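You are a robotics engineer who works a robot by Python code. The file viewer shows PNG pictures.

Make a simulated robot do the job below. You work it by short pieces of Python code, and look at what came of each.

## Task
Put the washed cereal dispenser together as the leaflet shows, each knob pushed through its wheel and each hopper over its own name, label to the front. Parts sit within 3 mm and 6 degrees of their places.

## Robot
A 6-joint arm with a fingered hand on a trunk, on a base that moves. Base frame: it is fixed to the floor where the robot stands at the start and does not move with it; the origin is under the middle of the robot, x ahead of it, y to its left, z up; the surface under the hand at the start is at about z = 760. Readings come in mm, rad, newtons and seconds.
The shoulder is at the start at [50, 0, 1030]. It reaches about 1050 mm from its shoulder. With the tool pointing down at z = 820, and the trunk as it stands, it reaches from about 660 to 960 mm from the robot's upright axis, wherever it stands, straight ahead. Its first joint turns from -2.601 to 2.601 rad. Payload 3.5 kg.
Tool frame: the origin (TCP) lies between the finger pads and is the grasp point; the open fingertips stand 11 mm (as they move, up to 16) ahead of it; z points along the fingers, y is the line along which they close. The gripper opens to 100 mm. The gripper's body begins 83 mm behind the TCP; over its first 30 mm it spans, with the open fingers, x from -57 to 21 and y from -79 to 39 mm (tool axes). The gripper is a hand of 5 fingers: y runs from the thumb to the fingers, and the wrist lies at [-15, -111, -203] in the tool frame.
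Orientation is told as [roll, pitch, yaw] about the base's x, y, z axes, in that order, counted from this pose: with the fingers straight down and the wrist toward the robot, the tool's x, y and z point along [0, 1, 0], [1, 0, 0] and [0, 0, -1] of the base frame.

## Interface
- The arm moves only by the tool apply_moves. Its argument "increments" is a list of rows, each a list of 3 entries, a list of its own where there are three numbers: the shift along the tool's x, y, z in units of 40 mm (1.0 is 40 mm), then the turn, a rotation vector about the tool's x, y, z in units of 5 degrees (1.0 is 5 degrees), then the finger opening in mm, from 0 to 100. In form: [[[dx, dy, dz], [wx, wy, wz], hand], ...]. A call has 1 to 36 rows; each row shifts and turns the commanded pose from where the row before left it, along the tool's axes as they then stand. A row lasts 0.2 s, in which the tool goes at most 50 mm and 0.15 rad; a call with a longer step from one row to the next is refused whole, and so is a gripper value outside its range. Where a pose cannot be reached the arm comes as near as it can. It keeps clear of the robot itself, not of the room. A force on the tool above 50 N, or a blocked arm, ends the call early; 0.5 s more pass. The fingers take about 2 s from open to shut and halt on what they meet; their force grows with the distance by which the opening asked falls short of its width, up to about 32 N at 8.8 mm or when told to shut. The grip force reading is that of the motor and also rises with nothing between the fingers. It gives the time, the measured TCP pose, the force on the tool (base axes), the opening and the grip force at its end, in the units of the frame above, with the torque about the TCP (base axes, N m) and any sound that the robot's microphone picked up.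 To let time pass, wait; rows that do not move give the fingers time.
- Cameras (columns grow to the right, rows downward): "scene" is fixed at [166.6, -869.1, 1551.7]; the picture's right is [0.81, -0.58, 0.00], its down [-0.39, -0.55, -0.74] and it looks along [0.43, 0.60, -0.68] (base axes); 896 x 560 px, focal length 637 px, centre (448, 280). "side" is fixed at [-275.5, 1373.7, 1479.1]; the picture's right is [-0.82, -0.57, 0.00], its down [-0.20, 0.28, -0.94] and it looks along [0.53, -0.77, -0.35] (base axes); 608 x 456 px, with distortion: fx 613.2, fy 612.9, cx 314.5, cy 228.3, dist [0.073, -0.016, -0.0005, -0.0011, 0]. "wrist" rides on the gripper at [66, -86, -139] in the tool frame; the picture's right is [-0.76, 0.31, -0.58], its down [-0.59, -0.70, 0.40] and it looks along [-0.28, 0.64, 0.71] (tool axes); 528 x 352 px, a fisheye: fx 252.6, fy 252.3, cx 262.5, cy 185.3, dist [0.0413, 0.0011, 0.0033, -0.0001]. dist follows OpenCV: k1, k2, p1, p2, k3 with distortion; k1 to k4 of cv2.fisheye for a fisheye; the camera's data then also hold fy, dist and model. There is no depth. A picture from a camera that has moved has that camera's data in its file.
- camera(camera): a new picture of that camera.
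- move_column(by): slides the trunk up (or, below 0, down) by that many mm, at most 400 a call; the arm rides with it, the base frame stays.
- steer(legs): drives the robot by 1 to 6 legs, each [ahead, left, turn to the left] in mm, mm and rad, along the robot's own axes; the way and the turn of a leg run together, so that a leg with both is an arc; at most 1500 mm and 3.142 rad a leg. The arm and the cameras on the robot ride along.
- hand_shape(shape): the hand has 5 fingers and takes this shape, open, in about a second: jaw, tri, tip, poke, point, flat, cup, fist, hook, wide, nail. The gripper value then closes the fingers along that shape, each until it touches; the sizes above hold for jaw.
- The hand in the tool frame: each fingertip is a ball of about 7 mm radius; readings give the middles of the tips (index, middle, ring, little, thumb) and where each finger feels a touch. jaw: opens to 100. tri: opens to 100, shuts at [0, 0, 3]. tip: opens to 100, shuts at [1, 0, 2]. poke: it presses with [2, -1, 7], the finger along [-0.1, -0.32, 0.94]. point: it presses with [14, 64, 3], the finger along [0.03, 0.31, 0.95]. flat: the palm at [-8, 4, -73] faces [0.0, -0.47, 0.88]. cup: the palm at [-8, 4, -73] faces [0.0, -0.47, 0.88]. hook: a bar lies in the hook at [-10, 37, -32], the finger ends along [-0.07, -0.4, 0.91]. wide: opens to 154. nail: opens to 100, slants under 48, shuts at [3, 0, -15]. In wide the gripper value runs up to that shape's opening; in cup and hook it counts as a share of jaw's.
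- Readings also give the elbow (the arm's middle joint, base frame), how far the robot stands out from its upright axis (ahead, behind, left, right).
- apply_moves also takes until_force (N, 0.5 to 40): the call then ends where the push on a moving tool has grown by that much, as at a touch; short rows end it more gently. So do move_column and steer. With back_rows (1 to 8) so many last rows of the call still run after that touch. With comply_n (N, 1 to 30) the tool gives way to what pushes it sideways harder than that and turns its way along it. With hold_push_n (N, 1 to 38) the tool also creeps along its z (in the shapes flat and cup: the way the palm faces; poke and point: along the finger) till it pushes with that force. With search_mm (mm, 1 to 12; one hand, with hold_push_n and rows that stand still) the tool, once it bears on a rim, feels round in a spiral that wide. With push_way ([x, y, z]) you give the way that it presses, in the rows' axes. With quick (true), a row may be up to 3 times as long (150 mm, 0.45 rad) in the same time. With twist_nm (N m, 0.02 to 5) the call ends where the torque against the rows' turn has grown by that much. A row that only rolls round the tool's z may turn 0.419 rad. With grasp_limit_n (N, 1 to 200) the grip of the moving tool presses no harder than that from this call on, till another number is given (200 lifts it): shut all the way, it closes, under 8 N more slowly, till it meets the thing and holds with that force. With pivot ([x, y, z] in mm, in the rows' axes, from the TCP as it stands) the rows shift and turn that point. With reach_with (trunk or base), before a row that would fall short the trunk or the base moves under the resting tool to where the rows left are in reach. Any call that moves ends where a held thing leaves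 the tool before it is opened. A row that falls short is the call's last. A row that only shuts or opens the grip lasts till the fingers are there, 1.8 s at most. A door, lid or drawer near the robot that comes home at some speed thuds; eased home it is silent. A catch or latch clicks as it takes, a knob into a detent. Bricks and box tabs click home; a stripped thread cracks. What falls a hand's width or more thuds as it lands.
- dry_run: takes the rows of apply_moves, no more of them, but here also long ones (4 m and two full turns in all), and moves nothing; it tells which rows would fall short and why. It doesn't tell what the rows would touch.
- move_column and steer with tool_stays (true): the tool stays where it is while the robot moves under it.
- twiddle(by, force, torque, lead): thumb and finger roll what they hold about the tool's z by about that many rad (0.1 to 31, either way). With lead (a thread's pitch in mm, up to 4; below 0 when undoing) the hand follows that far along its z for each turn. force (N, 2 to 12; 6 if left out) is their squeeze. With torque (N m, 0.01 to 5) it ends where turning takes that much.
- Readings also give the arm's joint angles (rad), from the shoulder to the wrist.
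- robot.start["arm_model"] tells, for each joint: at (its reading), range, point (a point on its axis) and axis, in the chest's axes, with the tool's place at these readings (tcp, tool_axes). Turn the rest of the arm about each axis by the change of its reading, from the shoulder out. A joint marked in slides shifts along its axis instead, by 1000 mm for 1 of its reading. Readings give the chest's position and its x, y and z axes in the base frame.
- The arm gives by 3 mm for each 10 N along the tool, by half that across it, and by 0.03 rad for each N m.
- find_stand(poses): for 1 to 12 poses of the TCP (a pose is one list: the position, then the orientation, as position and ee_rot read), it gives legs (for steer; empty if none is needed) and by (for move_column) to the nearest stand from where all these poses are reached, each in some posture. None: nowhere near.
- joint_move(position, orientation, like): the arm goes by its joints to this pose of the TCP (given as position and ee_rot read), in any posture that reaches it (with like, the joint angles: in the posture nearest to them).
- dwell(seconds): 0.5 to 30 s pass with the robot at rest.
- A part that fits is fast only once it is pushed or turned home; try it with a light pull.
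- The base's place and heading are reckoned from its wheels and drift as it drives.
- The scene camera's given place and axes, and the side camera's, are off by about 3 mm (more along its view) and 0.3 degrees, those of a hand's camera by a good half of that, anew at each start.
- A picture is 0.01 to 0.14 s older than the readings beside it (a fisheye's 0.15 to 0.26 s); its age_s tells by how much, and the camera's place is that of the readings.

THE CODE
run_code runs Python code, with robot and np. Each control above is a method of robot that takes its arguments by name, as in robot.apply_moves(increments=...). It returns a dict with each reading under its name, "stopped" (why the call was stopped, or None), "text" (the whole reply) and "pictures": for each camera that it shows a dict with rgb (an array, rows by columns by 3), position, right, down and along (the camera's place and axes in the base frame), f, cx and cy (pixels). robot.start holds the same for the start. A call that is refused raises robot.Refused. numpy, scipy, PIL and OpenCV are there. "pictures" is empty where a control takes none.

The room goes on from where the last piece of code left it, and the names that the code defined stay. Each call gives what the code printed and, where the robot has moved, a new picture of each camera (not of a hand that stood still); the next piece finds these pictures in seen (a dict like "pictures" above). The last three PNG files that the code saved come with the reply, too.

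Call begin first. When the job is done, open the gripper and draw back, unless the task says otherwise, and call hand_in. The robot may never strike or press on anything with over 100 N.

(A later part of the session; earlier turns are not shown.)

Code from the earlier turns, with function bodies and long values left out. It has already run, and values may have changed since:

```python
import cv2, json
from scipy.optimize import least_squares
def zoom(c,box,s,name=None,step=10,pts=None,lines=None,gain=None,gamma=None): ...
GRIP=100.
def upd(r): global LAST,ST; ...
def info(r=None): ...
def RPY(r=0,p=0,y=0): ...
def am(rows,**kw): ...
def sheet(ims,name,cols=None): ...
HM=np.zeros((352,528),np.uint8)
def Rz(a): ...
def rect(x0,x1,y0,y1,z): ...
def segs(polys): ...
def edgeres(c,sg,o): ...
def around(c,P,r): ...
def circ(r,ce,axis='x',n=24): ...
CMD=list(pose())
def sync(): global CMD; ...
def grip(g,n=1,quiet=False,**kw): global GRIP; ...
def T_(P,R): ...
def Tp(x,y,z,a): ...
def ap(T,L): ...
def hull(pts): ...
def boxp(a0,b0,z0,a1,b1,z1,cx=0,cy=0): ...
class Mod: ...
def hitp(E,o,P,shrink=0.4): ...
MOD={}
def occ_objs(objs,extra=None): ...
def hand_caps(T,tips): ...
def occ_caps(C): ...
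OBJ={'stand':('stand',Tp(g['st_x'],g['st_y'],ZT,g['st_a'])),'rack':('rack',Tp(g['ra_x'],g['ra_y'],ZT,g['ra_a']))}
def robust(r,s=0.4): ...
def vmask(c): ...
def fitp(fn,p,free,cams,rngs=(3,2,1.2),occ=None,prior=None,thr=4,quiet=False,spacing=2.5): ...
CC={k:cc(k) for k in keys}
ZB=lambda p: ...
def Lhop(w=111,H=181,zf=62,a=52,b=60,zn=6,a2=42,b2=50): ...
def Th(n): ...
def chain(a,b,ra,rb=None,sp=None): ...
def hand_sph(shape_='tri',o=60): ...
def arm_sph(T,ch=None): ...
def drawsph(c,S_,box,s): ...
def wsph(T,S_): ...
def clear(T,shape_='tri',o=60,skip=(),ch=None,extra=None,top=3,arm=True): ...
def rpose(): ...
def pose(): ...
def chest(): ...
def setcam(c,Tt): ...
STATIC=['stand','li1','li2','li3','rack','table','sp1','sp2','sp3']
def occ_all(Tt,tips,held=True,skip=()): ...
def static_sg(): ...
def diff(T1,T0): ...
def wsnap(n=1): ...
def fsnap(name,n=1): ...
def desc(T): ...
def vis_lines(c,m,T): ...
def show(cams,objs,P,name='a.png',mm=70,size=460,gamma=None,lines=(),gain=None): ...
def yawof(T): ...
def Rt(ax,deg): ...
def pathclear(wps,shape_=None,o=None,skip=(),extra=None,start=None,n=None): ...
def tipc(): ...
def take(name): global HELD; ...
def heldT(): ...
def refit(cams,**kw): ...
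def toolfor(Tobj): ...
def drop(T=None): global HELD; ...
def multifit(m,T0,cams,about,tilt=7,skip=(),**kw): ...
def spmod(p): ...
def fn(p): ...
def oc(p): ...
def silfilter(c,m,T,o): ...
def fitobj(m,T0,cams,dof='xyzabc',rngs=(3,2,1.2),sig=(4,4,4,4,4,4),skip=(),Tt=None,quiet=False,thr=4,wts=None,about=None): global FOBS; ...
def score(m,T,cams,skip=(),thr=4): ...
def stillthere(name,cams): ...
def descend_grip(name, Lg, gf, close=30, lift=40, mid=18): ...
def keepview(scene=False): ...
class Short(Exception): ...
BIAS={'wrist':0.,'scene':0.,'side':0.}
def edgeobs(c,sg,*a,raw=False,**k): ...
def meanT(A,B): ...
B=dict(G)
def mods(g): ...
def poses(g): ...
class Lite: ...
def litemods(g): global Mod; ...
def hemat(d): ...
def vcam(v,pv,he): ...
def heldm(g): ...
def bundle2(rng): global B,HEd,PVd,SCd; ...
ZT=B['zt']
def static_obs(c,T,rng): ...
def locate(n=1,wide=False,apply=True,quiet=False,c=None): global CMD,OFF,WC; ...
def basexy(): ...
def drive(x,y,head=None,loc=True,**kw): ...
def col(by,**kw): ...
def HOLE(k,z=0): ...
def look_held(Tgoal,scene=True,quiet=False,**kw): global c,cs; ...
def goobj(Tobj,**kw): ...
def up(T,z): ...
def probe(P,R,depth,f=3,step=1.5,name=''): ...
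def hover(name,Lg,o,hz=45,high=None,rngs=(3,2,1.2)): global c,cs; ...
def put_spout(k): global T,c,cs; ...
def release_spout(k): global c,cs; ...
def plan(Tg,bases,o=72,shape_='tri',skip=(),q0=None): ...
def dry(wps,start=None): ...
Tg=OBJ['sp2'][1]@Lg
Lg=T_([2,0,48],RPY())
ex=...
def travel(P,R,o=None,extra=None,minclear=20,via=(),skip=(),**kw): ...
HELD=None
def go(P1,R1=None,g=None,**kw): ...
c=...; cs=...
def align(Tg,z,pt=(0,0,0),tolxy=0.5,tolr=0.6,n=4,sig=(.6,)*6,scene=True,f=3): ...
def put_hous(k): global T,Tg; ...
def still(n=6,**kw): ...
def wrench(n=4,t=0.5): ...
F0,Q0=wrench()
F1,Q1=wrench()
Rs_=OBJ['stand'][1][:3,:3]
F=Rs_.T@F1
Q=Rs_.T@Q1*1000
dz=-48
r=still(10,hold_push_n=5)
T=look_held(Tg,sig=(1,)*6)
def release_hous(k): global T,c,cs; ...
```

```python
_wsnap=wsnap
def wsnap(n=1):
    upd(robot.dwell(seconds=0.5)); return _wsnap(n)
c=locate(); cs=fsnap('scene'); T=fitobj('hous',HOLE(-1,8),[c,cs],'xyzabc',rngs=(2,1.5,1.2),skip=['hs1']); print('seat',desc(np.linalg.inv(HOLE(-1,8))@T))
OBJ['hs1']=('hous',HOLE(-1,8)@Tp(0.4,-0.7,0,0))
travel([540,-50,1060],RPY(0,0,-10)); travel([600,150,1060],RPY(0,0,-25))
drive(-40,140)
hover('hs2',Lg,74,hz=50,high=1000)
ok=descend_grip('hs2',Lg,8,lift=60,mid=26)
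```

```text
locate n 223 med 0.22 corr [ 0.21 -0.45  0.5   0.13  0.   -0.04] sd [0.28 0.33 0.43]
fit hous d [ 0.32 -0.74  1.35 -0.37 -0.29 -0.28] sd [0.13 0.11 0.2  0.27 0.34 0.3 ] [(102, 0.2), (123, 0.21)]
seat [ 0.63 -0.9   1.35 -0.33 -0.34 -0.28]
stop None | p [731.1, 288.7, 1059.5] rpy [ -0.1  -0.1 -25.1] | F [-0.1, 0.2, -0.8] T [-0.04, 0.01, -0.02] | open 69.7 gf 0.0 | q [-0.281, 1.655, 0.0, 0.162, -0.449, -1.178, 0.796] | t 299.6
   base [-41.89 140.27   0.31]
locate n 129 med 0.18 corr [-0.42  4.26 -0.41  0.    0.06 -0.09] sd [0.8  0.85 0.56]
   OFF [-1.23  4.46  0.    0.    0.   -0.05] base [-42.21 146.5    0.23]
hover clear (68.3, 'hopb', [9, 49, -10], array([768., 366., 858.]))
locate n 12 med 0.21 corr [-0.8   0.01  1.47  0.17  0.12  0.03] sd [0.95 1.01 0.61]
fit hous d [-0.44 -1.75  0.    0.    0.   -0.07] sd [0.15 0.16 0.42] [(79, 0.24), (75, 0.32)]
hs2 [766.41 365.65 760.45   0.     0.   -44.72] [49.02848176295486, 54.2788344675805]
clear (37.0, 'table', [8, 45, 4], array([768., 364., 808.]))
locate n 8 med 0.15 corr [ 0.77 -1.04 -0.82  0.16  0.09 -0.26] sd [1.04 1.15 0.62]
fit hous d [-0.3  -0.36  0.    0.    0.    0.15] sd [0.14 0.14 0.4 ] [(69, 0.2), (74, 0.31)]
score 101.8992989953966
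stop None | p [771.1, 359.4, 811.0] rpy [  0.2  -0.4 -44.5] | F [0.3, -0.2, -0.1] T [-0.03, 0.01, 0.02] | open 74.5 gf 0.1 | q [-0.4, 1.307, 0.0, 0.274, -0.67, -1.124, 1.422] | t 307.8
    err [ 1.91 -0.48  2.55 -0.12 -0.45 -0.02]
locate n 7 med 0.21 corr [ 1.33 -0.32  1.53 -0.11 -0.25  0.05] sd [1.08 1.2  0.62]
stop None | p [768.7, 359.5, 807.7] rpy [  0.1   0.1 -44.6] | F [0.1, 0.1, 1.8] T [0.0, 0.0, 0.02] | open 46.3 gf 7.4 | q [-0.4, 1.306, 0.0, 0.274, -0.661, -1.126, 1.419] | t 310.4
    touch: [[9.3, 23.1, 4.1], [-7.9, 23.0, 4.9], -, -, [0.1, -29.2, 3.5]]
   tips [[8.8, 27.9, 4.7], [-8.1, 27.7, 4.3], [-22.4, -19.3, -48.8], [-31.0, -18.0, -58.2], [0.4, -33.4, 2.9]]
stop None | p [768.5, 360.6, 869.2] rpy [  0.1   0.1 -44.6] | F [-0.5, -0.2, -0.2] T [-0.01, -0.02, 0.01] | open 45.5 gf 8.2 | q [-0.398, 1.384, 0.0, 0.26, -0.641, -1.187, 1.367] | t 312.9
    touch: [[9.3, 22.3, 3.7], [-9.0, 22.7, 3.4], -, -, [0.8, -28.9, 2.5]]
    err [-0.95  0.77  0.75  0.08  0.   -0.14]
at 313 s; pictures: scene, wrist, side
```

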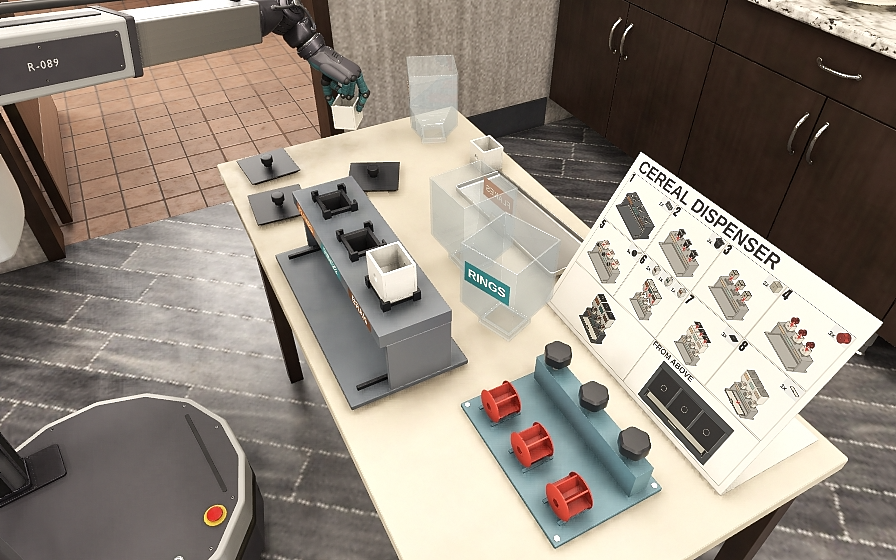

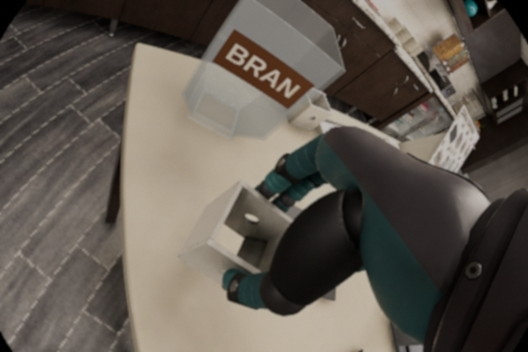

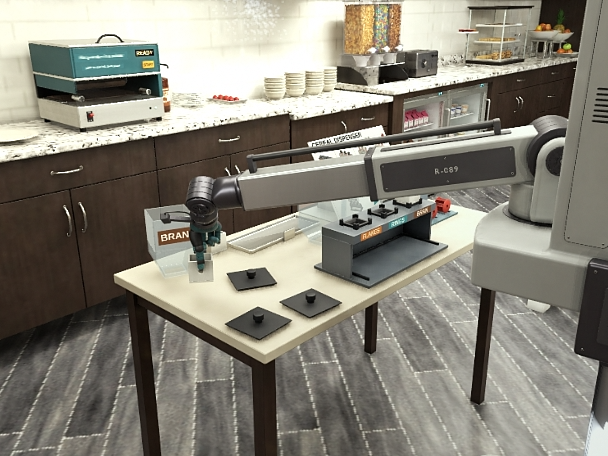

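```python
CC['br1']=locate(n=2,quiet=True)
travel([740,300,1060],RPY(0,0,-30),extra=ex); travel([670,130,1070],RPY(0,0,-8),extra=ex)
drive(-165,0)
def put_hous(k,off=(0.3,-0.6)):
    global T,Tg
    Tg=HOLE(k,8)@Tp(off[0],off[1],0,0)
    goobj(up(Tg,90),quiet=True,tol=14); look_held(Tg,rngs=(5,3,2,1.2))
    goobj(up(Tg,26),step=12,quiet=True); look_held(Tg,sig=(1.5,)*6)
    T=align(Tg,14,n=3)
    r=goobj(up(Tg,5),step=2,until_force=4,quiet=True)
    r=still(14,hold_push_n=4); sync(); info(r); T=look_held(Tg,sig=(1,)*6)
    show([c,cs],[('hous',T)],ap(T,[0,0,25]),mm=65,size=400)
print(pathclear([(up(HOLE(0,8),90+48)[:3,3],RPY(0,0,-8))],o=45,extra=ex))
put_hous(0)
```

```text
stop None | p [553.5, -20.9, 1069.5] rpy [-0.2 -0.2 -7.7] | F [-0.5, 0.2, -1.5] T [0.01, 0.03, 0.02] | open 45.5 gf 8.4 | q [0.028, 1.684, 0.0, 0.075, -0.086, -1.04, 0.136] | t 319.9
    touch: [[8.3, 22.4, 4.6], [-8.6, 23.5, 3.6], -, -, [0.0, -27.9, 3.4]]
   base [-164.32   -5.53    0.65]
locate n 270 med 0.24 corr [ 1.29 -1.82 -0.5   0.09  0.13  0.24] sd [0.38 0.41 0.47]
   OFF [-1.77  0.54  0.    0.    0.    0.14] base [-163.15  -10.25    0.87]
(66.9, 'stand', [0, 0, 22], array([ 524., -126., 1049.]))
locate n 270 med 0.19 corr [ 1.39  0.26  0.42 -0.11 -0.15 -0.  ] sd [0.28 0.32 0.48]
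fit hous d [-0.11  0.31  2.04  0.28 -0.95 -0.77] sd [0.15 0.12 0.26 0.22 0.25 0.29] [(72, 0.15), (86, 0.27)]
   held vs goal [ 1.89  0.93 92.46  0.32 -1.06 -0.78]
locate n 233 med 0.19 corr [-1.75 -1.18 -0.98  0.16 -0.18 -0.29] sd [0.23 0.22 0.42]
fit hous d [-0.03  0.03  0.16 -0.08  0.05  0.16] sd [0.16 0.12 0.26 0.21 0.25 0.29] [(70, 0.18), (78, 0.18)]
   held vs goal [-1.5  -1.29 25.17  0.1  -0.12 -0.13]
   held vs goal [-0.07  0.39 13.65 -0.03  0.12  0.61]
   held vs goal [-0.49  0.45 14.93 -0.11  0.04  0.17]
stop None | p [524.4, -139.5, 955.7] rpy [-0.3  0.9 -7.8] | F [1.1, 3.0, 4.1] T [-0.02, 0.02, 0.0] | open 45.4 gf 8.1 | q [0.251, 1.482, 0.0, 0.065, 0.075, -0.857, -0.138] | t 331.9
    touch: [[8.7, 23.4, 3.8], [-9.0, 22.4, 3.9], -, -, [-0.3, -29.0, 2.5]]
locate n 205 med 0.17 corr [ 0.6  -0.26 -0.49 -0.1   0.13  0.03] sd [0.22 0.22 0.44]
fit hous d [ 0.27 -0.31 -0.03 -0.33 -0.19 -0.48] sd [0.17 0.14 0.29 0.23 0.27 0.32] [(61, 0.17), (58, 0.32)]
   held vs goal [ 0.1   0.28 -0.01 -0.41 -0.23 -0.34]
at 332 s; pictures: scene, wrist, side, a.png
```

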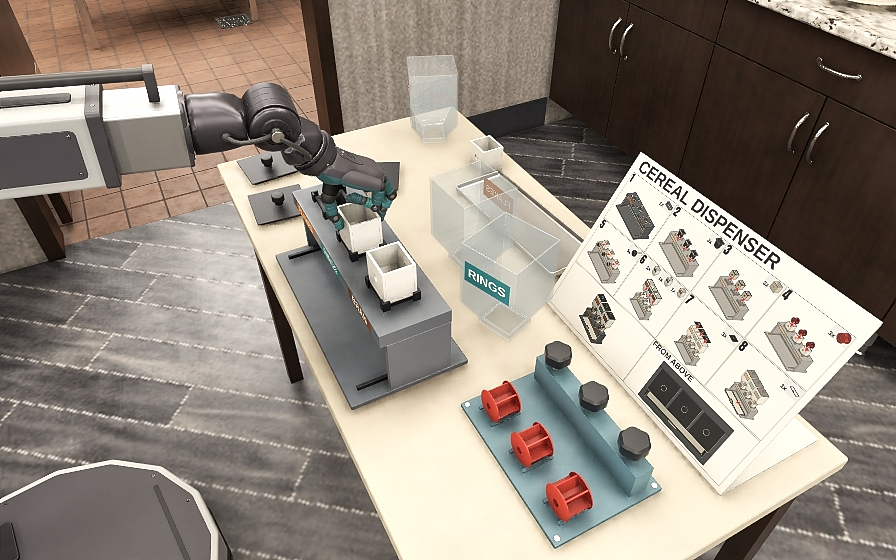

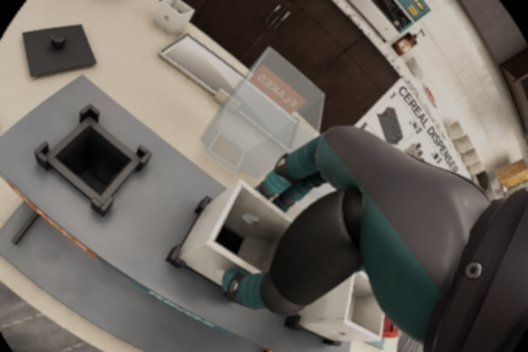

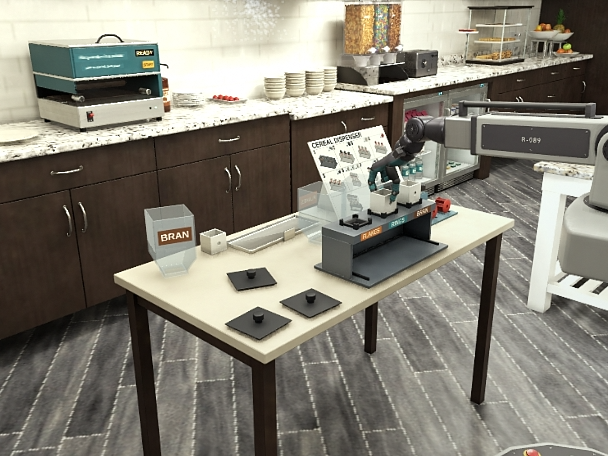

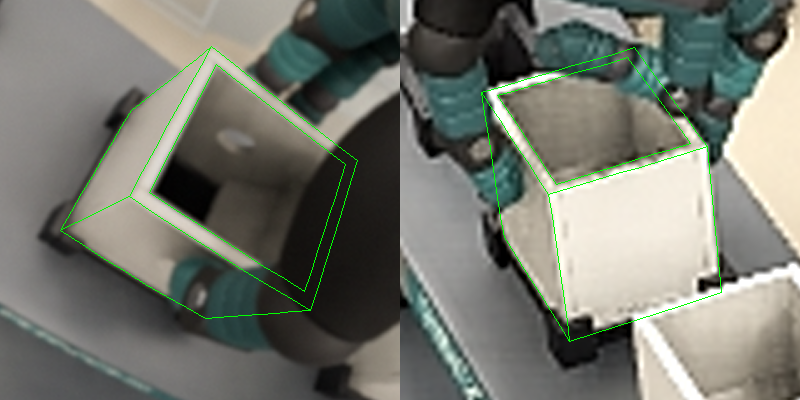

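```python
release_hous(0); OBJ['hs2']=('hous',HOLE(0,8)@Tp(0.4,-0.3,0,0))
travel([540,-80,1060],RPY(0,0,-8)); travel([640,60,1060],RPY(0,0,-8))
drive(70,40)
hover('hs3',Lg,74,hz=50,high=1000)
ok=descend_grip('hs3',Lg,8,lift=60,mid=26)
```

```text
locate n 225 med 0.17 corr [-0.34 -1.86 -1.36  0.03  0.04  0.02] sd [0.29 0.3  0.46]
fit hous d [ 0.13 -0.02  0.57 -0.38 -0.25 -0.01] sd [0.13 0.12 0.22 0.29 0.31 0.31] [(104, 0.2), (113, 0.22)]
seat [ 0.32 -0.22  0.57 -0.34 -0.3  -0.01]
stop None | p [870.5, 113.9, 1061.2] rpy [ 0.1  0.  -8. ] | F [-0.1, -1.3, -0.3] T [0.01, 0.02, 0.0] | open 71.0 gf 0.0 | q [-0.094, 1.656, 0.0, 0.166, -0.173, -1.033, 0.293] | t 341.5
   base [67.13 40.94  1.17]
locate n 79 med 0.07 corr [ 2.47  0.23 -0.87  0.05 -0.02 -0.16] sd [0.91 0.95 0.62]
   OFF [-0.44  4.87  0.    0.    0.   -0.1 ] base [69.13 45.55  0.94]
hover clear (66.0, 'hopb', [66, -86, -139], array([977., 107., 858.]))
locate n 14 med 0.11 corr [-0.35 -0.2  -0.27  0.13 -0.01  0.12] sd [0.64 1.19 0.66]
fit hous d [-1.21 -0.27  0.    0.    0.   -0.03] sd [0.14 0.16 0.41] [(71, 0.16), (83, 0.4)]
hs3 [973.59 107.31 760.45   0.     0.    -7.15] [51.795388107713656, 51.30627072185703]
clear (37.0, 'table', [8, 44, 4], array([976., 107., 808.]))
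locate n 13 med 0.12 corr [ 0.39  0.3  -1.09  0.08  0.03 -0.27] sd [0.65 1.19 0.65]
fit hous d [ 0.11  0.15  0.    0.    0.   -0.1 ] sd [0.14 0.15 0.39] [(78, 0.25), (71, 0.41)]
score 93.81772376978665
stop None | p [975.4, 104.9, 808.4] rpy [ 0.  -0.1 -6.9] | F [-0.3, 0.4, -0.3] T [-0.01, 0.03, -0.02] | open 74.0 gf 0.1 | q [-0.065, 1.312, 0.0, 0.291, -0.192, -0.686, 0.314] | t 350.0
    err [-0.66  0.74 -0.05 -0.01 -0.06  0.29]
locate n 9 med 0.05 corr [-0.97 -0.66 -0.3  -0.    0.01  0.19] sd [0.71 1.19 0.64]
stop None | p [974.9, 103.0, 808.2] rpy [ 0.  -0.1 -6.9] | F [0.2, -0.2, 0.7] T [0.01, 0.01, 0.02] | open 45.8 gf 7.7 | q [-0.065, 1.312, 0.0, 0.291, -0.19, -0.686, 0.312] | t 352.2
    touch: [[9.1, 22.7, 3.8], [-8.8, 22.2, 4.3], -, -, [-0.5, -29.4, 2.8]]
   tips [[8.9, 27.7, 4.1], [-9.3, 27.4, 4.2], [-22.7, -19.3, -48.8], [-31.2, -18.1, -58.2], [0.1, -34.7, 3.3]]
stop None | p [974.9, 104.1, 868.6] rpy [ 0.  -0.1 -6.9] | F [-0.1, -0.5, -1.0] T [-0.01, -0.02, 0.01] | open 44.3 gf 8.5 | q [-0.065, 1.389, 0.0, 0.279, -0.175, -0.763, 0.291] | t 354.7
    touch: [[8.7, 22.6, 3.9], [-8.3, 21.7, 5.4], -, -, [-0.3, -29.6, 3.1]]
    err [-0.14  0.67  0.44 -0.   -0.06  0.08]
at 355 s; pictures: scene, wrist, side, a.png
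```

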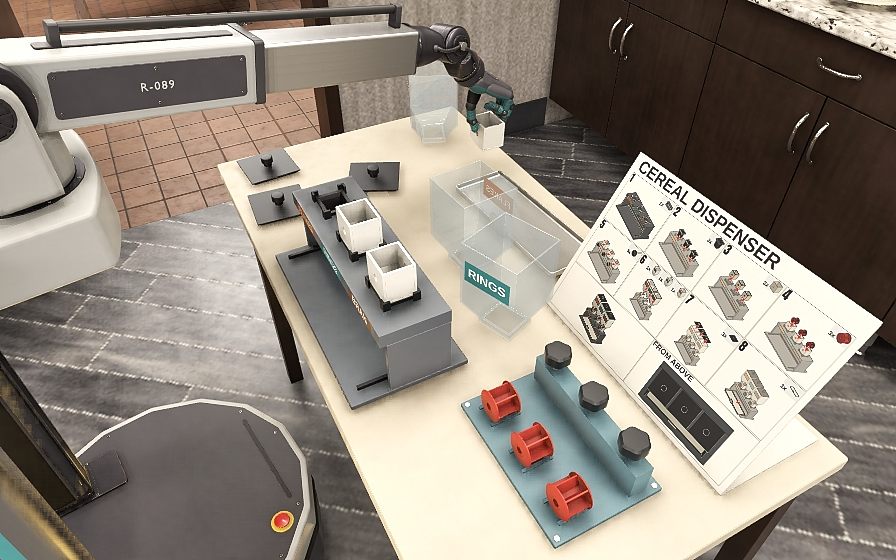

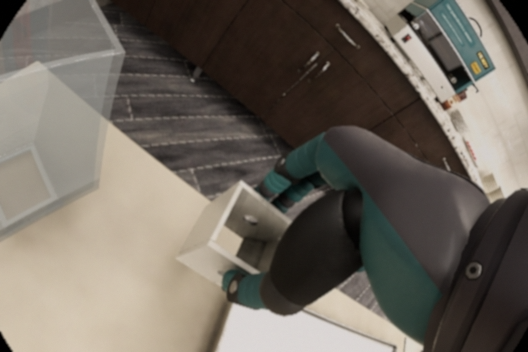

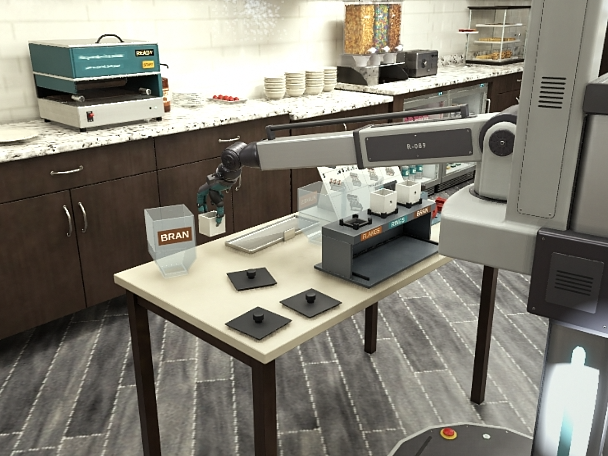

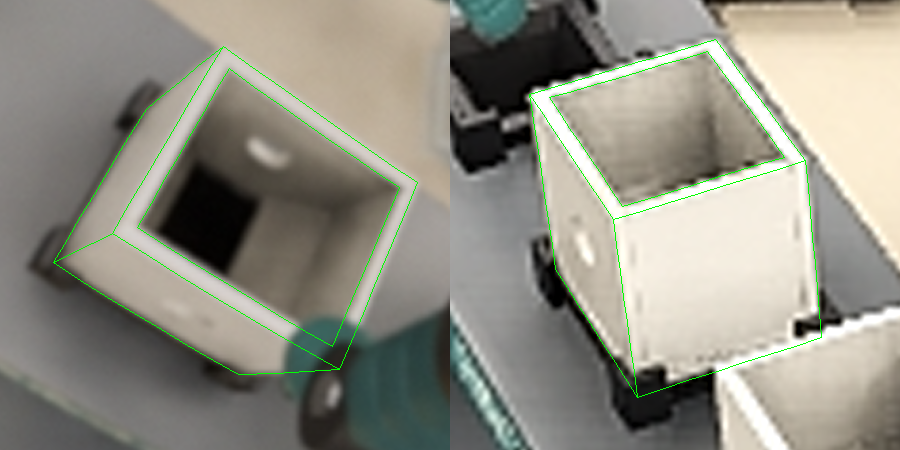

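```python
travel([950,90,1060],RPY(0,0,-8),extra=ex); travel([790,50,1070],RPY(0,0,-8),extra=ex)
drive(-165,0,head=0)
put_hous(1,off=(0.2,-0.2))
```

```text
stop None | p [554.6, 1.0, 1071.7] rpy [ 0.  -0.1 -8. ] | F [1.0, -0.1, -0.1] T [0.01, -0.01, -0.03] | open 44.3 gf 7.5 | q [0.003, 1.688, 0.0, 0.082, -0.106, -1.047, 0.176] | t 360.4
    touch: [[9.1, 23.5, 3.5], [-8.1, 21.9, 5.7], -, -, [0.3, -28.9, 3.5]]
   base [-167.02   -1.99    0.88]
locate n 270 med 0.19 corr [ 1.52 -1.83  0.11  0.06  0.05  0.12] sd [0.43 0.46 0.51]
   OFF [-0.04  1.27  0.    0.    0.    0.02] base [-165.64   -5.27    0.99]
locate n 239 med 0.19 corr [ 0.19 -1.67 -0.03  0.06 -0.02 -0.1 ] sd [0.35 0.37 0.51]
fit hous d [-1.68 -0.27  1.41  1.1  -0.9  -0.32] sd [0.15 0.13 0.21 0.24 0.24 0.35] [(56, 0.16), (99, 0.23)]
   held vs goal [-0.73 -1.3  91.39  1.28 -0.74 -0.43]
locate n 177 med 0.15 corr [ 0.44  0.74 -1.16 -0.13 -0.19  0.13] sd [0.4  0.3  0.53]
fit hous d [-0.01 -0.03  0.01 -0.02  0.11  0.06] sd [0.15 0.12 0.24 0.19 0.24 0.3 ] [(65, 0.13), (93, 0.28)]
   held vs goal [ 0.42  0.65 24.84 -0.13 -0.1   0.19]
   held vs goal [-0.5   0.11 14.61  0.03  0.25  0.21]
   held vs goal [-0.1   0.1  13.36  0.04  0.3  -0.4 ]
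stop None | p [539.8, -15.2, 956.6] rpy [-1.5  0.3 -7.5] | F [-0.6, 0.4, 2.4] T [-0.01, 0.02, -0.01] | open 43.0 gf 8.3 | q [0.026, 1.482, 0.0, 0.068, -0.124, -0.85, 0.164] | t 371.0
    touch: [[7.6, 21.5, 3.6], [-8.3, 21.8, 4.8], -, -, [-0.1, -30.4, 2.9]]
locate n 161 med 0.16 corr [ 0.84  0.23 -0.9   0.1   0.08  0.1 ] sd [0.34 0.25 0.5 ]
fit hous d [-0.15  0.06  0.13 -0.4  -0.06 -0.28] sd [0.17 0.13 0.25 0.22 0.27 0.33] [(64, 0.13), (68, 0.19)]
   held vs goal [-0.2  -0.74  0.03 -0.63 -0.31 -0.15]
at 372 s; pictures: scene, wrist, side, a.png
```

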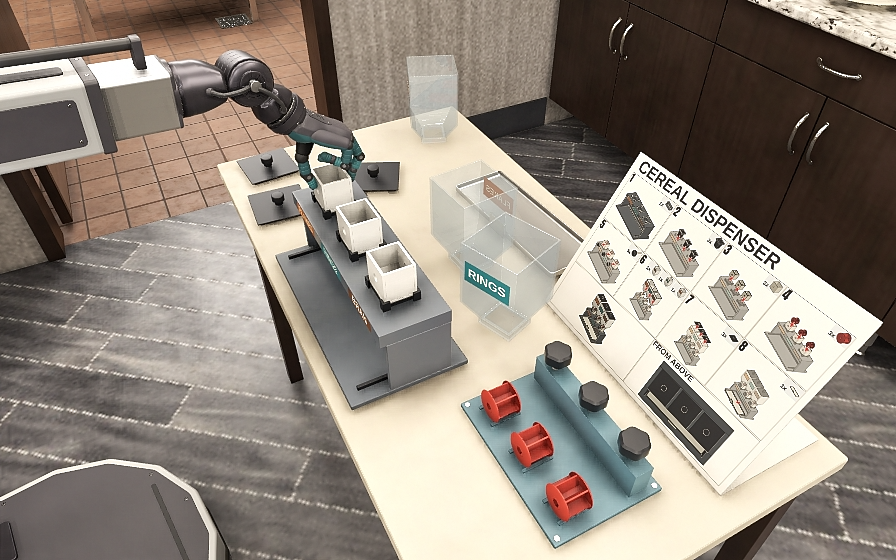

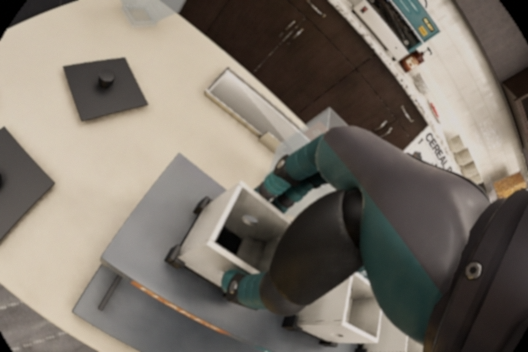

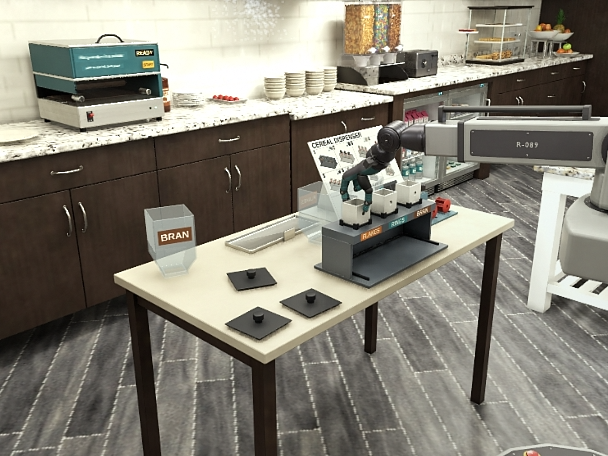

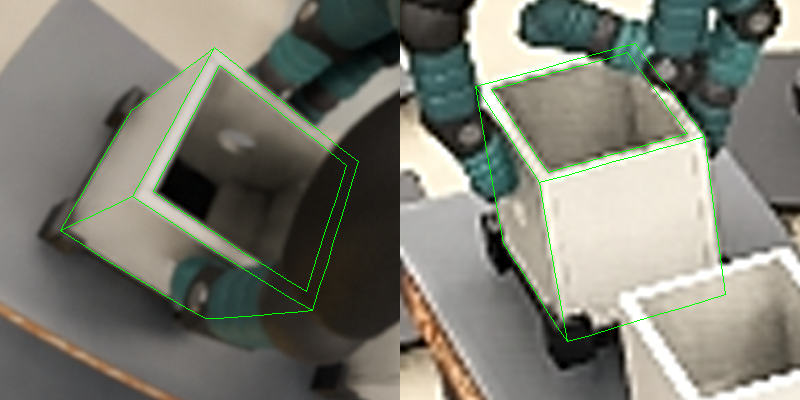

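```python
release_hous(1); OBJ['hs3']=('hous',HOLE(1,8)@Tp(0,-0.5,0,0))
for n in('sp1','sp2','sp3'): STATIC.remove(n)
def cylp(r,x0,x1,n=24): return np.r_[circ(r,[x0,0,0],'x',n)[:-1],circ(r,[x1,0,0],'x',n)[:-1]]
def whmod(p,ph):
    r,L,t,rv=p['r'],p['L'],p['t'],p['rv']; lines=[circ(r,[x,0,0]) for x in(-L/2,-L/2+t,L/2-t,L/2)]
    sol=[cylp(r,-L/2,-L/2+t),cylp(r,L/2-t,L/2),cylp(8.5,-L/2,L/2,12)]
    for k in range(6):
        Rk=Rt('x',ph+60*k); sol.append(boxp(L-2,p['tv'],0,L-2,p['tv'],rv)@Rk.T)
        for s in(1,-1): lines.append(np.array([[-L/2+t,s*p['tv']/2,rv],[L/2-t,s*p['tv']/2,rv]])@Rk.T)
    lines+=[circ(p['rb'],[x,0,0],n=12) for x in(-L/2,L/2)]
    m=Mod(lines,sol); m.keep=np.arange(len(m.sg))>=len(m.sg)-24; return m
WP=dict(r=25,L=42,t=2.5,rv=24,tv=2,rb=6)
Ra=Rz(-7.9); WT=[T_(np.array(p)+[0.6,-1.6,0]+Ra@[21,0,0],Ra) for p in([543,-448,794.5],[532.4,-529.5,794.5],[519.8,-617.2,794.5])]
MOD['wheel']=whmod(WP,30)
ims=[]
for k in('sc0','w7','rk1'):
    for T in WT:
        cc_=CC[k]; r=int(42*cc_['f']/np.linalg.norm(T[:3,3]-cc_['position'])); ims.append(zoom(cc_,around(cc_,T[:3,3],r),200/r,step=0,lines=vis_lines(cc_,'wheel',T),gamma=.7))
sheet(ims,'b.png',3)
```

```text
locate n 190 med 0.15 corr [-1.34 -0.67 -0.02  0.04  0.05 -0.04] sd [0.46 0.35 0.53]
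fit hous d [-0.55 -0.67  0.83 -0.54 -0.2  -0.09] sd [0.13 0.13 0.23 0.28 0.3  0.32] [(105, 0.17), (97, 0.15)]
seat [-0.28 -1.06  0.83 -0.51 -0.27 -0.09]
at 376 s; pictures: scene, wrist, side, a.png, b.png
```

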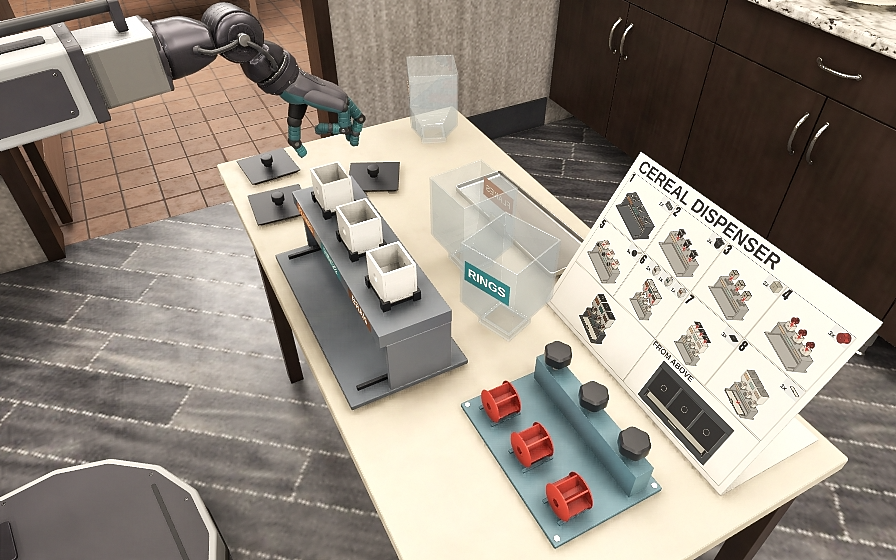

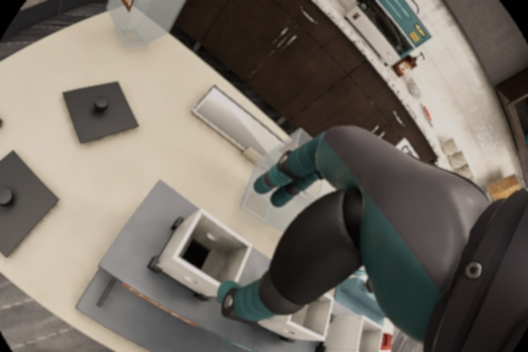

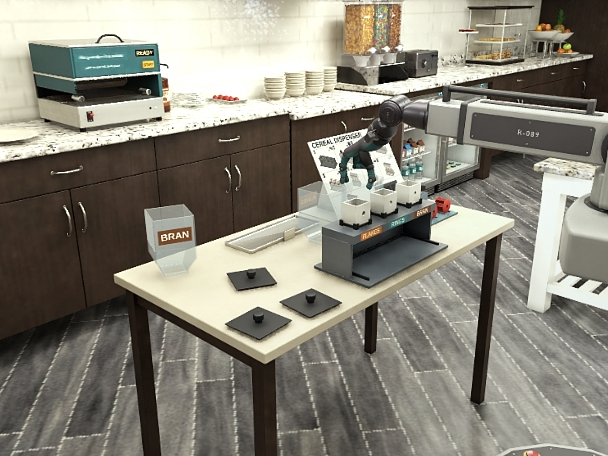

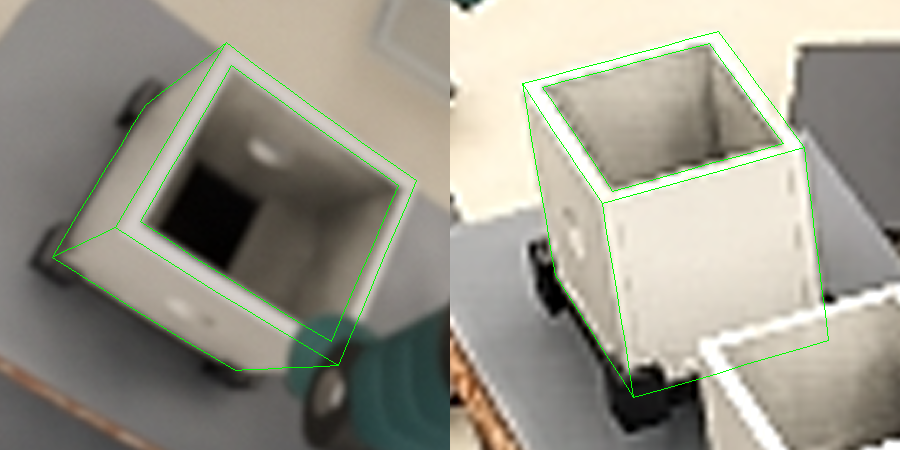

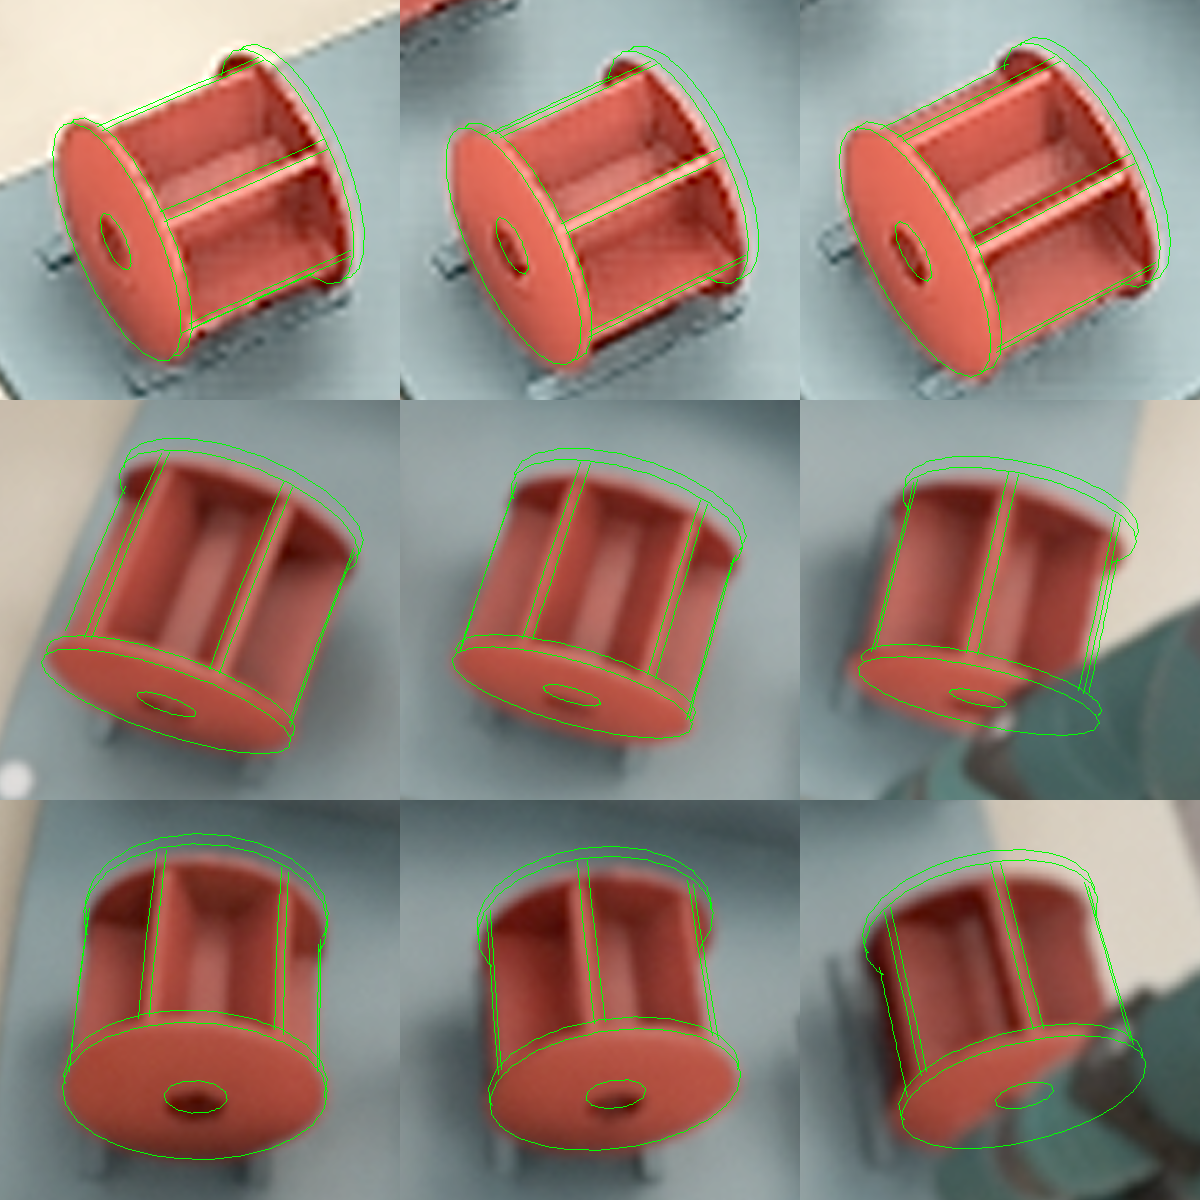

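```python
def whsimple(r,L):
    m=Mod([circ(r,[x,0,0],n=20) for x in(-L/2,L/2)],[np.r_[circ(r,[-L/2,0,0],n=20)[:-1],circ(r,[L/2,0,0],n=20)[:-1]]]); m.keep=np.zeros(40,bool); return m
def redcam(c):
    o={k:v for k,v in c.items() if k not in('fl','flid')}; im=c['rgb'].astype(float); red=np.clip((im[...,0]-np.maximum(im[...,1],im[...,2]))/(im[...,0]+15)*255*1.6,0,170)
    o['rgb']=np.repeat(red[...,None],3,2).astype(np.uint8); o['cam']='red'; return o
BIAS['red']=0
cams=[redcam(CC[k]) for k in('sc0','w6','w7','w8','rk1')]
for c_,k in zip(cams,('sc0','w6','w7','w8','rk1')):
    if k!='sc0': c_['rgb'][HM>0]=0
def fitwheels(p):
    for rng in(4,2.5,1.5,1.2):
        MOD['tmp']=whsimple(p['r'],p['L']); Ts=lambda p:[Tp(p[f'x{i}'],p[f'y{i}'],p['z'],p[f'a{i}']) for i in range(3)]
        obs=[[silfilter(c_,'tmp',T,edgeobs(c_,ap(T,MOD['tmp'].sg),rng,2,mask=cv2.dilate(HM,np.ones((9,9))) if c_.get('model') else None,thr=12,trim=.5)) for T in Ts(p)] for c_ in cams]
        names=list(p)
        def f(x):
            q=dict(zip(names,x)); sg=segs([circ(q['r'],[x_,0,0],n=20) for x_ in(-q['L']/2,q['L']/2)])
            return np.concatenate([robust(edgeres(c_,ap(T,sg),o)) for c_,ob in zip(cams,obs) for T,o in zip(Ts(q),ob)])
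        s=least_squares(f,[p[n] for n in names]); p=dict(zip(names,s.x))
    print({k:round(float(v),1) for k,v in p.items()},len(s.fun),np.median(np.abs(s.fun))); return p,Ts(p)
p=dict(r=25,L=39,z=794)
for i,T in enumerate(WT): p.update({f'x{i}':T[0,3]-2,f'y{i}':T[1,3],f'a{i}':-7.9})
WF,WT=fitwheels(p)
def hexp(af,z,ch=2.5):
    R=af/2/np.cos(np.pi/6); V=[R*np.array([np.cos(a),np.sin(a)]) for a in np.radians(30+60*np.arange(6))]; P=[]
    for i in range(6):
        for j in(-1,1): d=V[(i+j)%6]-V[i]; P.append(V[i]+d/np.linalg.norm(d)*ch)
    P=np.array(P+[P[0]]); return np.c_[P,np.full(13,z)]
def knmod(af=40,t=18,rs=5,Ls=60):
    # origin: centre of the head's outer face; shaft along -z
    a,b,c_=hexp(af-4,0),hexp(af,-2),hexp(af,-t); s0,s1=circ(rs,[0,0,-t],'z',12),circ(rs,[0,0,-t-Ls],'z',12)
    m=Mod([a,b,c_,s1]+[np.array([b[i],c_[i]]) for i in range(12)]+[np.array([s0[i],s1[i]]) for i in range(12)],[np.r_[a,b,c_],np.r_[s0,s1]]); m.keep=np.zeros(len(m.sg),bool); return m
MOD['knob']=knmod(Ls=22); KT=[]
for P in([655.7,-466,857],[645,-548.5,857],[633.5,-631,857]):
    best=[]
    for a in(0,20,40):
        T=fitobj('knob',Tp(*P,a),[CC[k] for k in('sc0','w6','w8','rk1')],'xyzc',rngs=(4,3,2,1.2),skip=['rack'],Tt=Tp(0,0,3000,0),quiet=True,sig=(5,5,5,1,1,15)); best.append((sum(score(0,0,0)),T))
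    best.sort(key=lambda b:-b[0]); KT.append(best[0][1]); print([round(b[0]) for b in best],desc(KT[-1]))
ims=[]
for k in('sc0','rk1'):
    for T in KT:
        cc_=CC[k]; r=int(42*cc_['f']/np.linalg.norm(T[:3,3]-cc_['position'])); ims.append(zoom(cc_,around(cc_,T[:3,3]-[0,0,15],r),200/r,step=0,lines=vis_lines(cc_,'knob',T),gamma=.6))
sheet(ims,'b.png',3)
```

```text
{'r': 22.9, 'L': 42.0, 'z': 793.1, 'x0': 563.2, 'y0': -452.5, 'a0': -8.9, 'x1': 551.6, 'y1': -534.3, 'a1': -7.3, 'x2': 539.4, 'y2': -622.2, 'a2': -7.0} 380 0.3455014202635909
[80, 79, 78] [ 658.48 -464.6   852.08    0.      0.     10.74]
[82, 71, 67] [ 647.58 -550.05  852.37    0.      0.     27.41]
[74, 67, 66] [ 635.42 -635.19  852.32    0.      0.     37.49]
at 376 s; pictures: b.png
```

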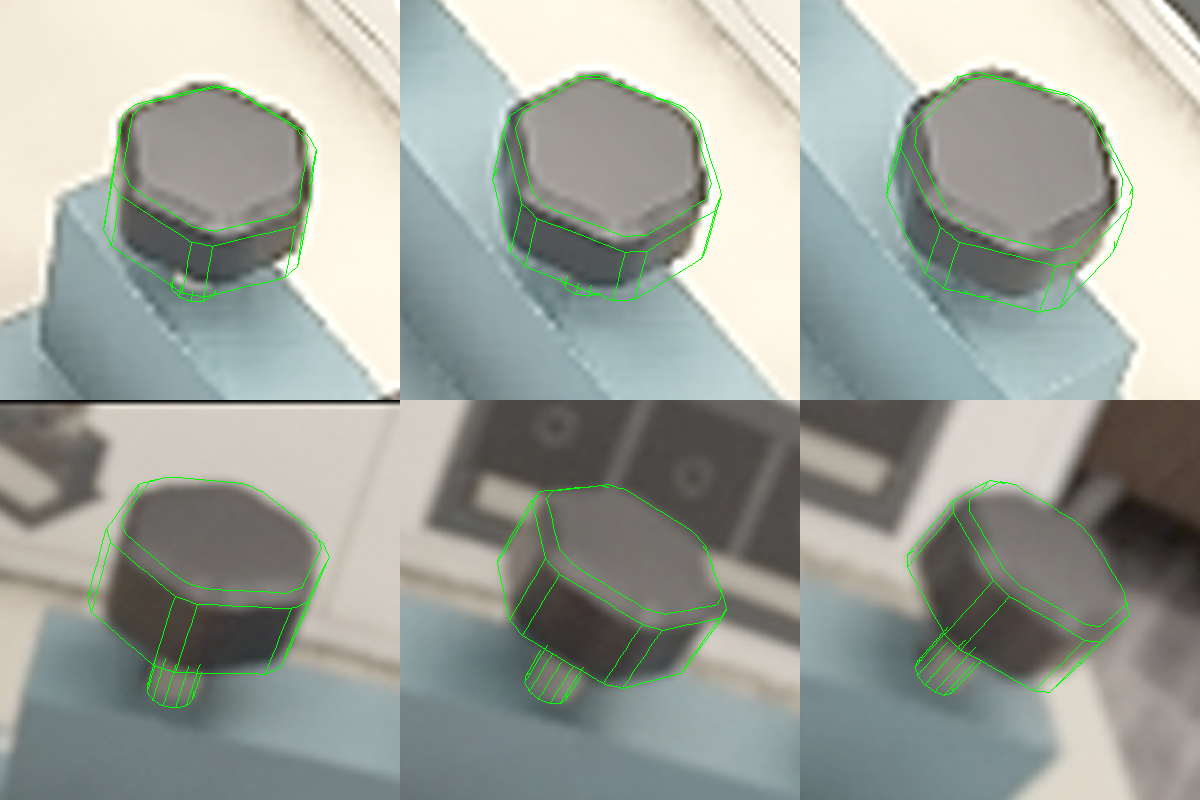

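```python
def whmod(p,ph=0):
    r,L,t,rv=p['r'],p['L'],2.5,p['r']-1; n=20; lines=[circ(r,[x,0,0],n=n) for x in(-L/2,-L/2+t,L/2-t,L/2)]
    sol=[cylp(r,-L/2,-L/2+t,n),cylp(r,L/2-t,L/2,n)]
    for k in range(6):
        Rk=Rt('x',ph+60*k); lines.append(np.array([[-L/2+t,0,rv],[L/2-t,0,rv]])@Rk.T)
    sol.append(np.concatenate(lines[4:]))
    m=Mod(lines,sol)
    if isinstance(m,Lite): return m
    m.keep=np.zeros(len(m.sg),bool); return m
def lite(fn,*a):
    global Mod
    k=Mod; Mod=Lite
    try: return fn(*a)
    finally: Mod=k
def fitwheels(p):
    Ts=lambda p:[Tp(p[f'x{i}'],p[f'y{i}'],p['z'],p[f'a{i}'])@T_([0,0,0],Rt('x',33)) for i in range(3)]
    for rng in(3,2,1.5,1.2):
        MOD['tmp']=whmod(p)
        obs=[[silfilter(c_,'tmp',T,edgeobs(c_,ap(T,MOD['tmp'].sg),rng,2,mask=cv2.dilate(HM,np.ones((9,9))) if c_.get('model') else None,thr=15,trim=.5,occ=occ_objs([('tmp',T)]))) for T in Ts(p)] for c_ in cams]
        names=list(p)
        def f(x):
            q=dict(zip(names,x)); sg=lite(whmod,q).sg
            return np.concatenate([robust(edgeres(c_,ap(T,sg),o)) for c_,ob in zip(cams,obs) for T,o in zip(Ts(q),ob)])
        s=least_squares(f,[p[n] for n in names]); p=dict(zip(names,s.x))
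    print({k:round(float(v),1) for k,v in p.items()},len(s.fun),np.median(np.abs(s.fun))); return p,Ts(p)
WF.update(r=25,L=40); WF,WT=fitwheels(WF); MOD['wheel']=whmod(WF)
ims=[]
for k in('sc0','w7'):
    for T in WT:
        cc_=CC[k]; r=int(42*cc_['f']/np.linalg.norm(T[:3,3]-cc_['position'])); ims.append(zoom(cc_,around(cc_,T[:3,3],r),190/r,step=0,lines=vis_lines(cc_,'wheel',T),gamma=.7))
sheet(ims,'b.png',3)
```

```text
{'r': 25.2, 'L': 39.3, 'z': 792.1, 'x0': 563.4, 'y0': -452.6, 'a0': -7.4, 'x1': 551.9, 'y1': -534.6, 'a1': -7.0, 'x2': 539.4, 'y2': -621.8, 'a2': -5.8} 635 0.4125702651009213
at 376 s; pictures: b.png
```

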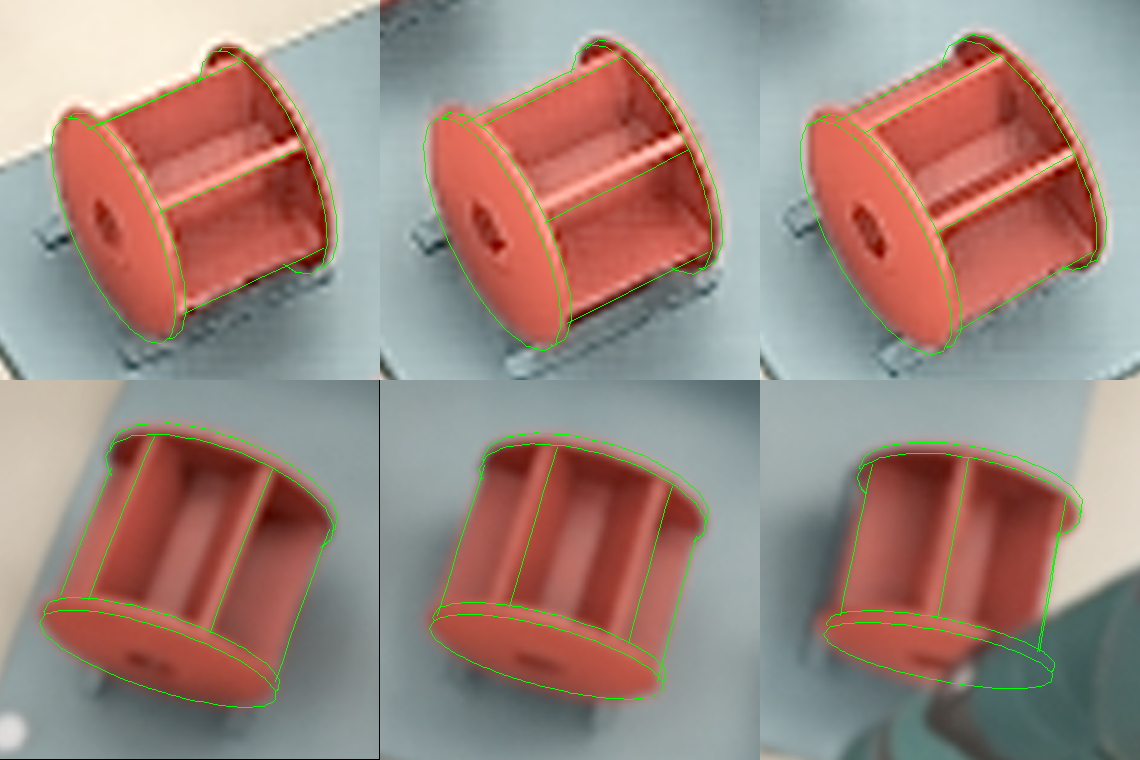

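```python
def redcam(c):
    o={k:v for k,v in c.items() if k not in('fl','flid')}; im=c['rgb'].astype(float); red=np.clip((im[...,0]-im[...,1]-10)*1.5,0,110)
    o['rgb']=np.repeat(red[...,None],3,2).astype(np.uint8); o['cam']='red'; return o
WF.update(r=25,L=39.5); MOD['wheel']=whmod(WF,32); MOD['knob']=knmod(af=36.5,Ls=22)
w=B['ra_w']; MOD['rack']=Mod([rect(-90,90,-w/2,w/2,z)[[2,3,0,1]] for z in(B['ra_z']-ZT,0)],[boxp(180,w,0,180,w,B['ra_z']-ZT),boxp(34,225,0,34,225,54,52)]); MOD['rack'].keep=np.zeros(6,bool)
for i in range(3): OBJ[f'wh{i}']=('wheel',Tp(WF[f'x{i}'],WF[f'y{i}'],793,-7.9)); OBJ[f'kn{i}']=('knob',KT[i])
print([desc(np.linalg.inv(OBJ['rack'][1])@OBJ[n][1]) for n in('wh0','wh1','wh2','kn0')])
_fitobj=fitobj
def fitobj(m,T0,cams,*a,**k):
    if m=='wheel': cams=[redcam(c_) for c_ in cams]; k['thr']=10; k['wts']=[1]*len(cams)
    return _fitobj(m,T0,cams,*a,**k)
STATIC+=['hs1','hs2','hs3']
LW=T_([2,0,22.5],RPY())
for i in range(3): plan(OBJ[f'wh{i}'][1]@LW,[(-165,-110)],o=58,skip=[f'wh{i}'])
travel([540,-60,1070],RPY(0,0,-8)); drive(-165,-110)
travel([545,-430,1060],RPY(0,0,-8)); locate()
hover('wh0',LW,58,hz=40,high=930)
show([c,cs],[OBJ['wh0']],OBJ['wh0'][1][:3,3],mm=50,size=400)
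```

```text
[array([-44.69,  84.06,  32.55,   0.  ,   0.  ,   0.02]), array([-44.81,   1.25,  32.55,   0.  ,   0.  ,   0.02]), array([-45.16, -86.76,  32.55,   0.  ,   0.  ,   0.02]), array([51.1 , 85.3 , 91.63,  0.  ,  0.  , 18.66])]
(-165, -110) [ 0.54  1.29  0.    0.21  0.37 -0.72 -0.61] True [(22.8, 'kn0', [10, 54, -38]), (28.3, 'rack', [-8, 45, -17])]
(-165, -110) [ 0.65  1.3   0.    0.25  0.44 -0.77 -0.75] True [(23.7, 'kn1', [-8, 54, -38]), (28.4, 'rack', [-8, 45, -17])]
(-165, -110) [ 0.75  1.32  0.    0.29  0.49 -0.83 -0.86] True [(24.1, 'kn2', [-8, 54, -38]), (28.7, 'rack', [-8, 45, -17])]
stop None | p [539.0, -165.8, 1070.2] rpy [ 0.2 -0.3 -8. ] | F [-0.5, -0.3, 1.0] T [0.02, 0.0, -0.01] | open 69.2 gf 0.1 | q [0.12, 1.686, 0.0, 0.068, -0.023, -1.035, 0.042] | t 378.1
   base [-164.74 -110.46    1.08]
locate n 390 med 0.2 corr [ 0.33  1.17 -1.4   0.11  0.19 -0.15] sd [0.19 0.22 0.33]
   OFF [1.1  0.64 0.   0.   0.   0.  ] base [-165.2  -109.06    0.91]
locate n 169 med 0.2 corr [-0.8  -1.74  0.3  -0.06 -0.03  0.11] sd [0.3  0.39 0.49]
hover clear (43.9, 'kn0', [9, 42, -9], array([ 565., -453.,  856.]))
locate n 31 med 0.16 corr [ 2.39  0.11 -0.94 -0.03 -0.09 -0.02] sd [0.45 0.26 0.56]
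fit wheel d [ 0.6  -0.55  0.    0.    0.   -0.58] sd [0.12 0.14 0.46] [(77, 0.24), (46, 0.38)]
wh0 [ 564.03 -453.19  793.      0.      0.     -8.48] [63.74058449590399, 29.968298600822283]
at 386 s; pictures: scene, wrist, side, a.png
```

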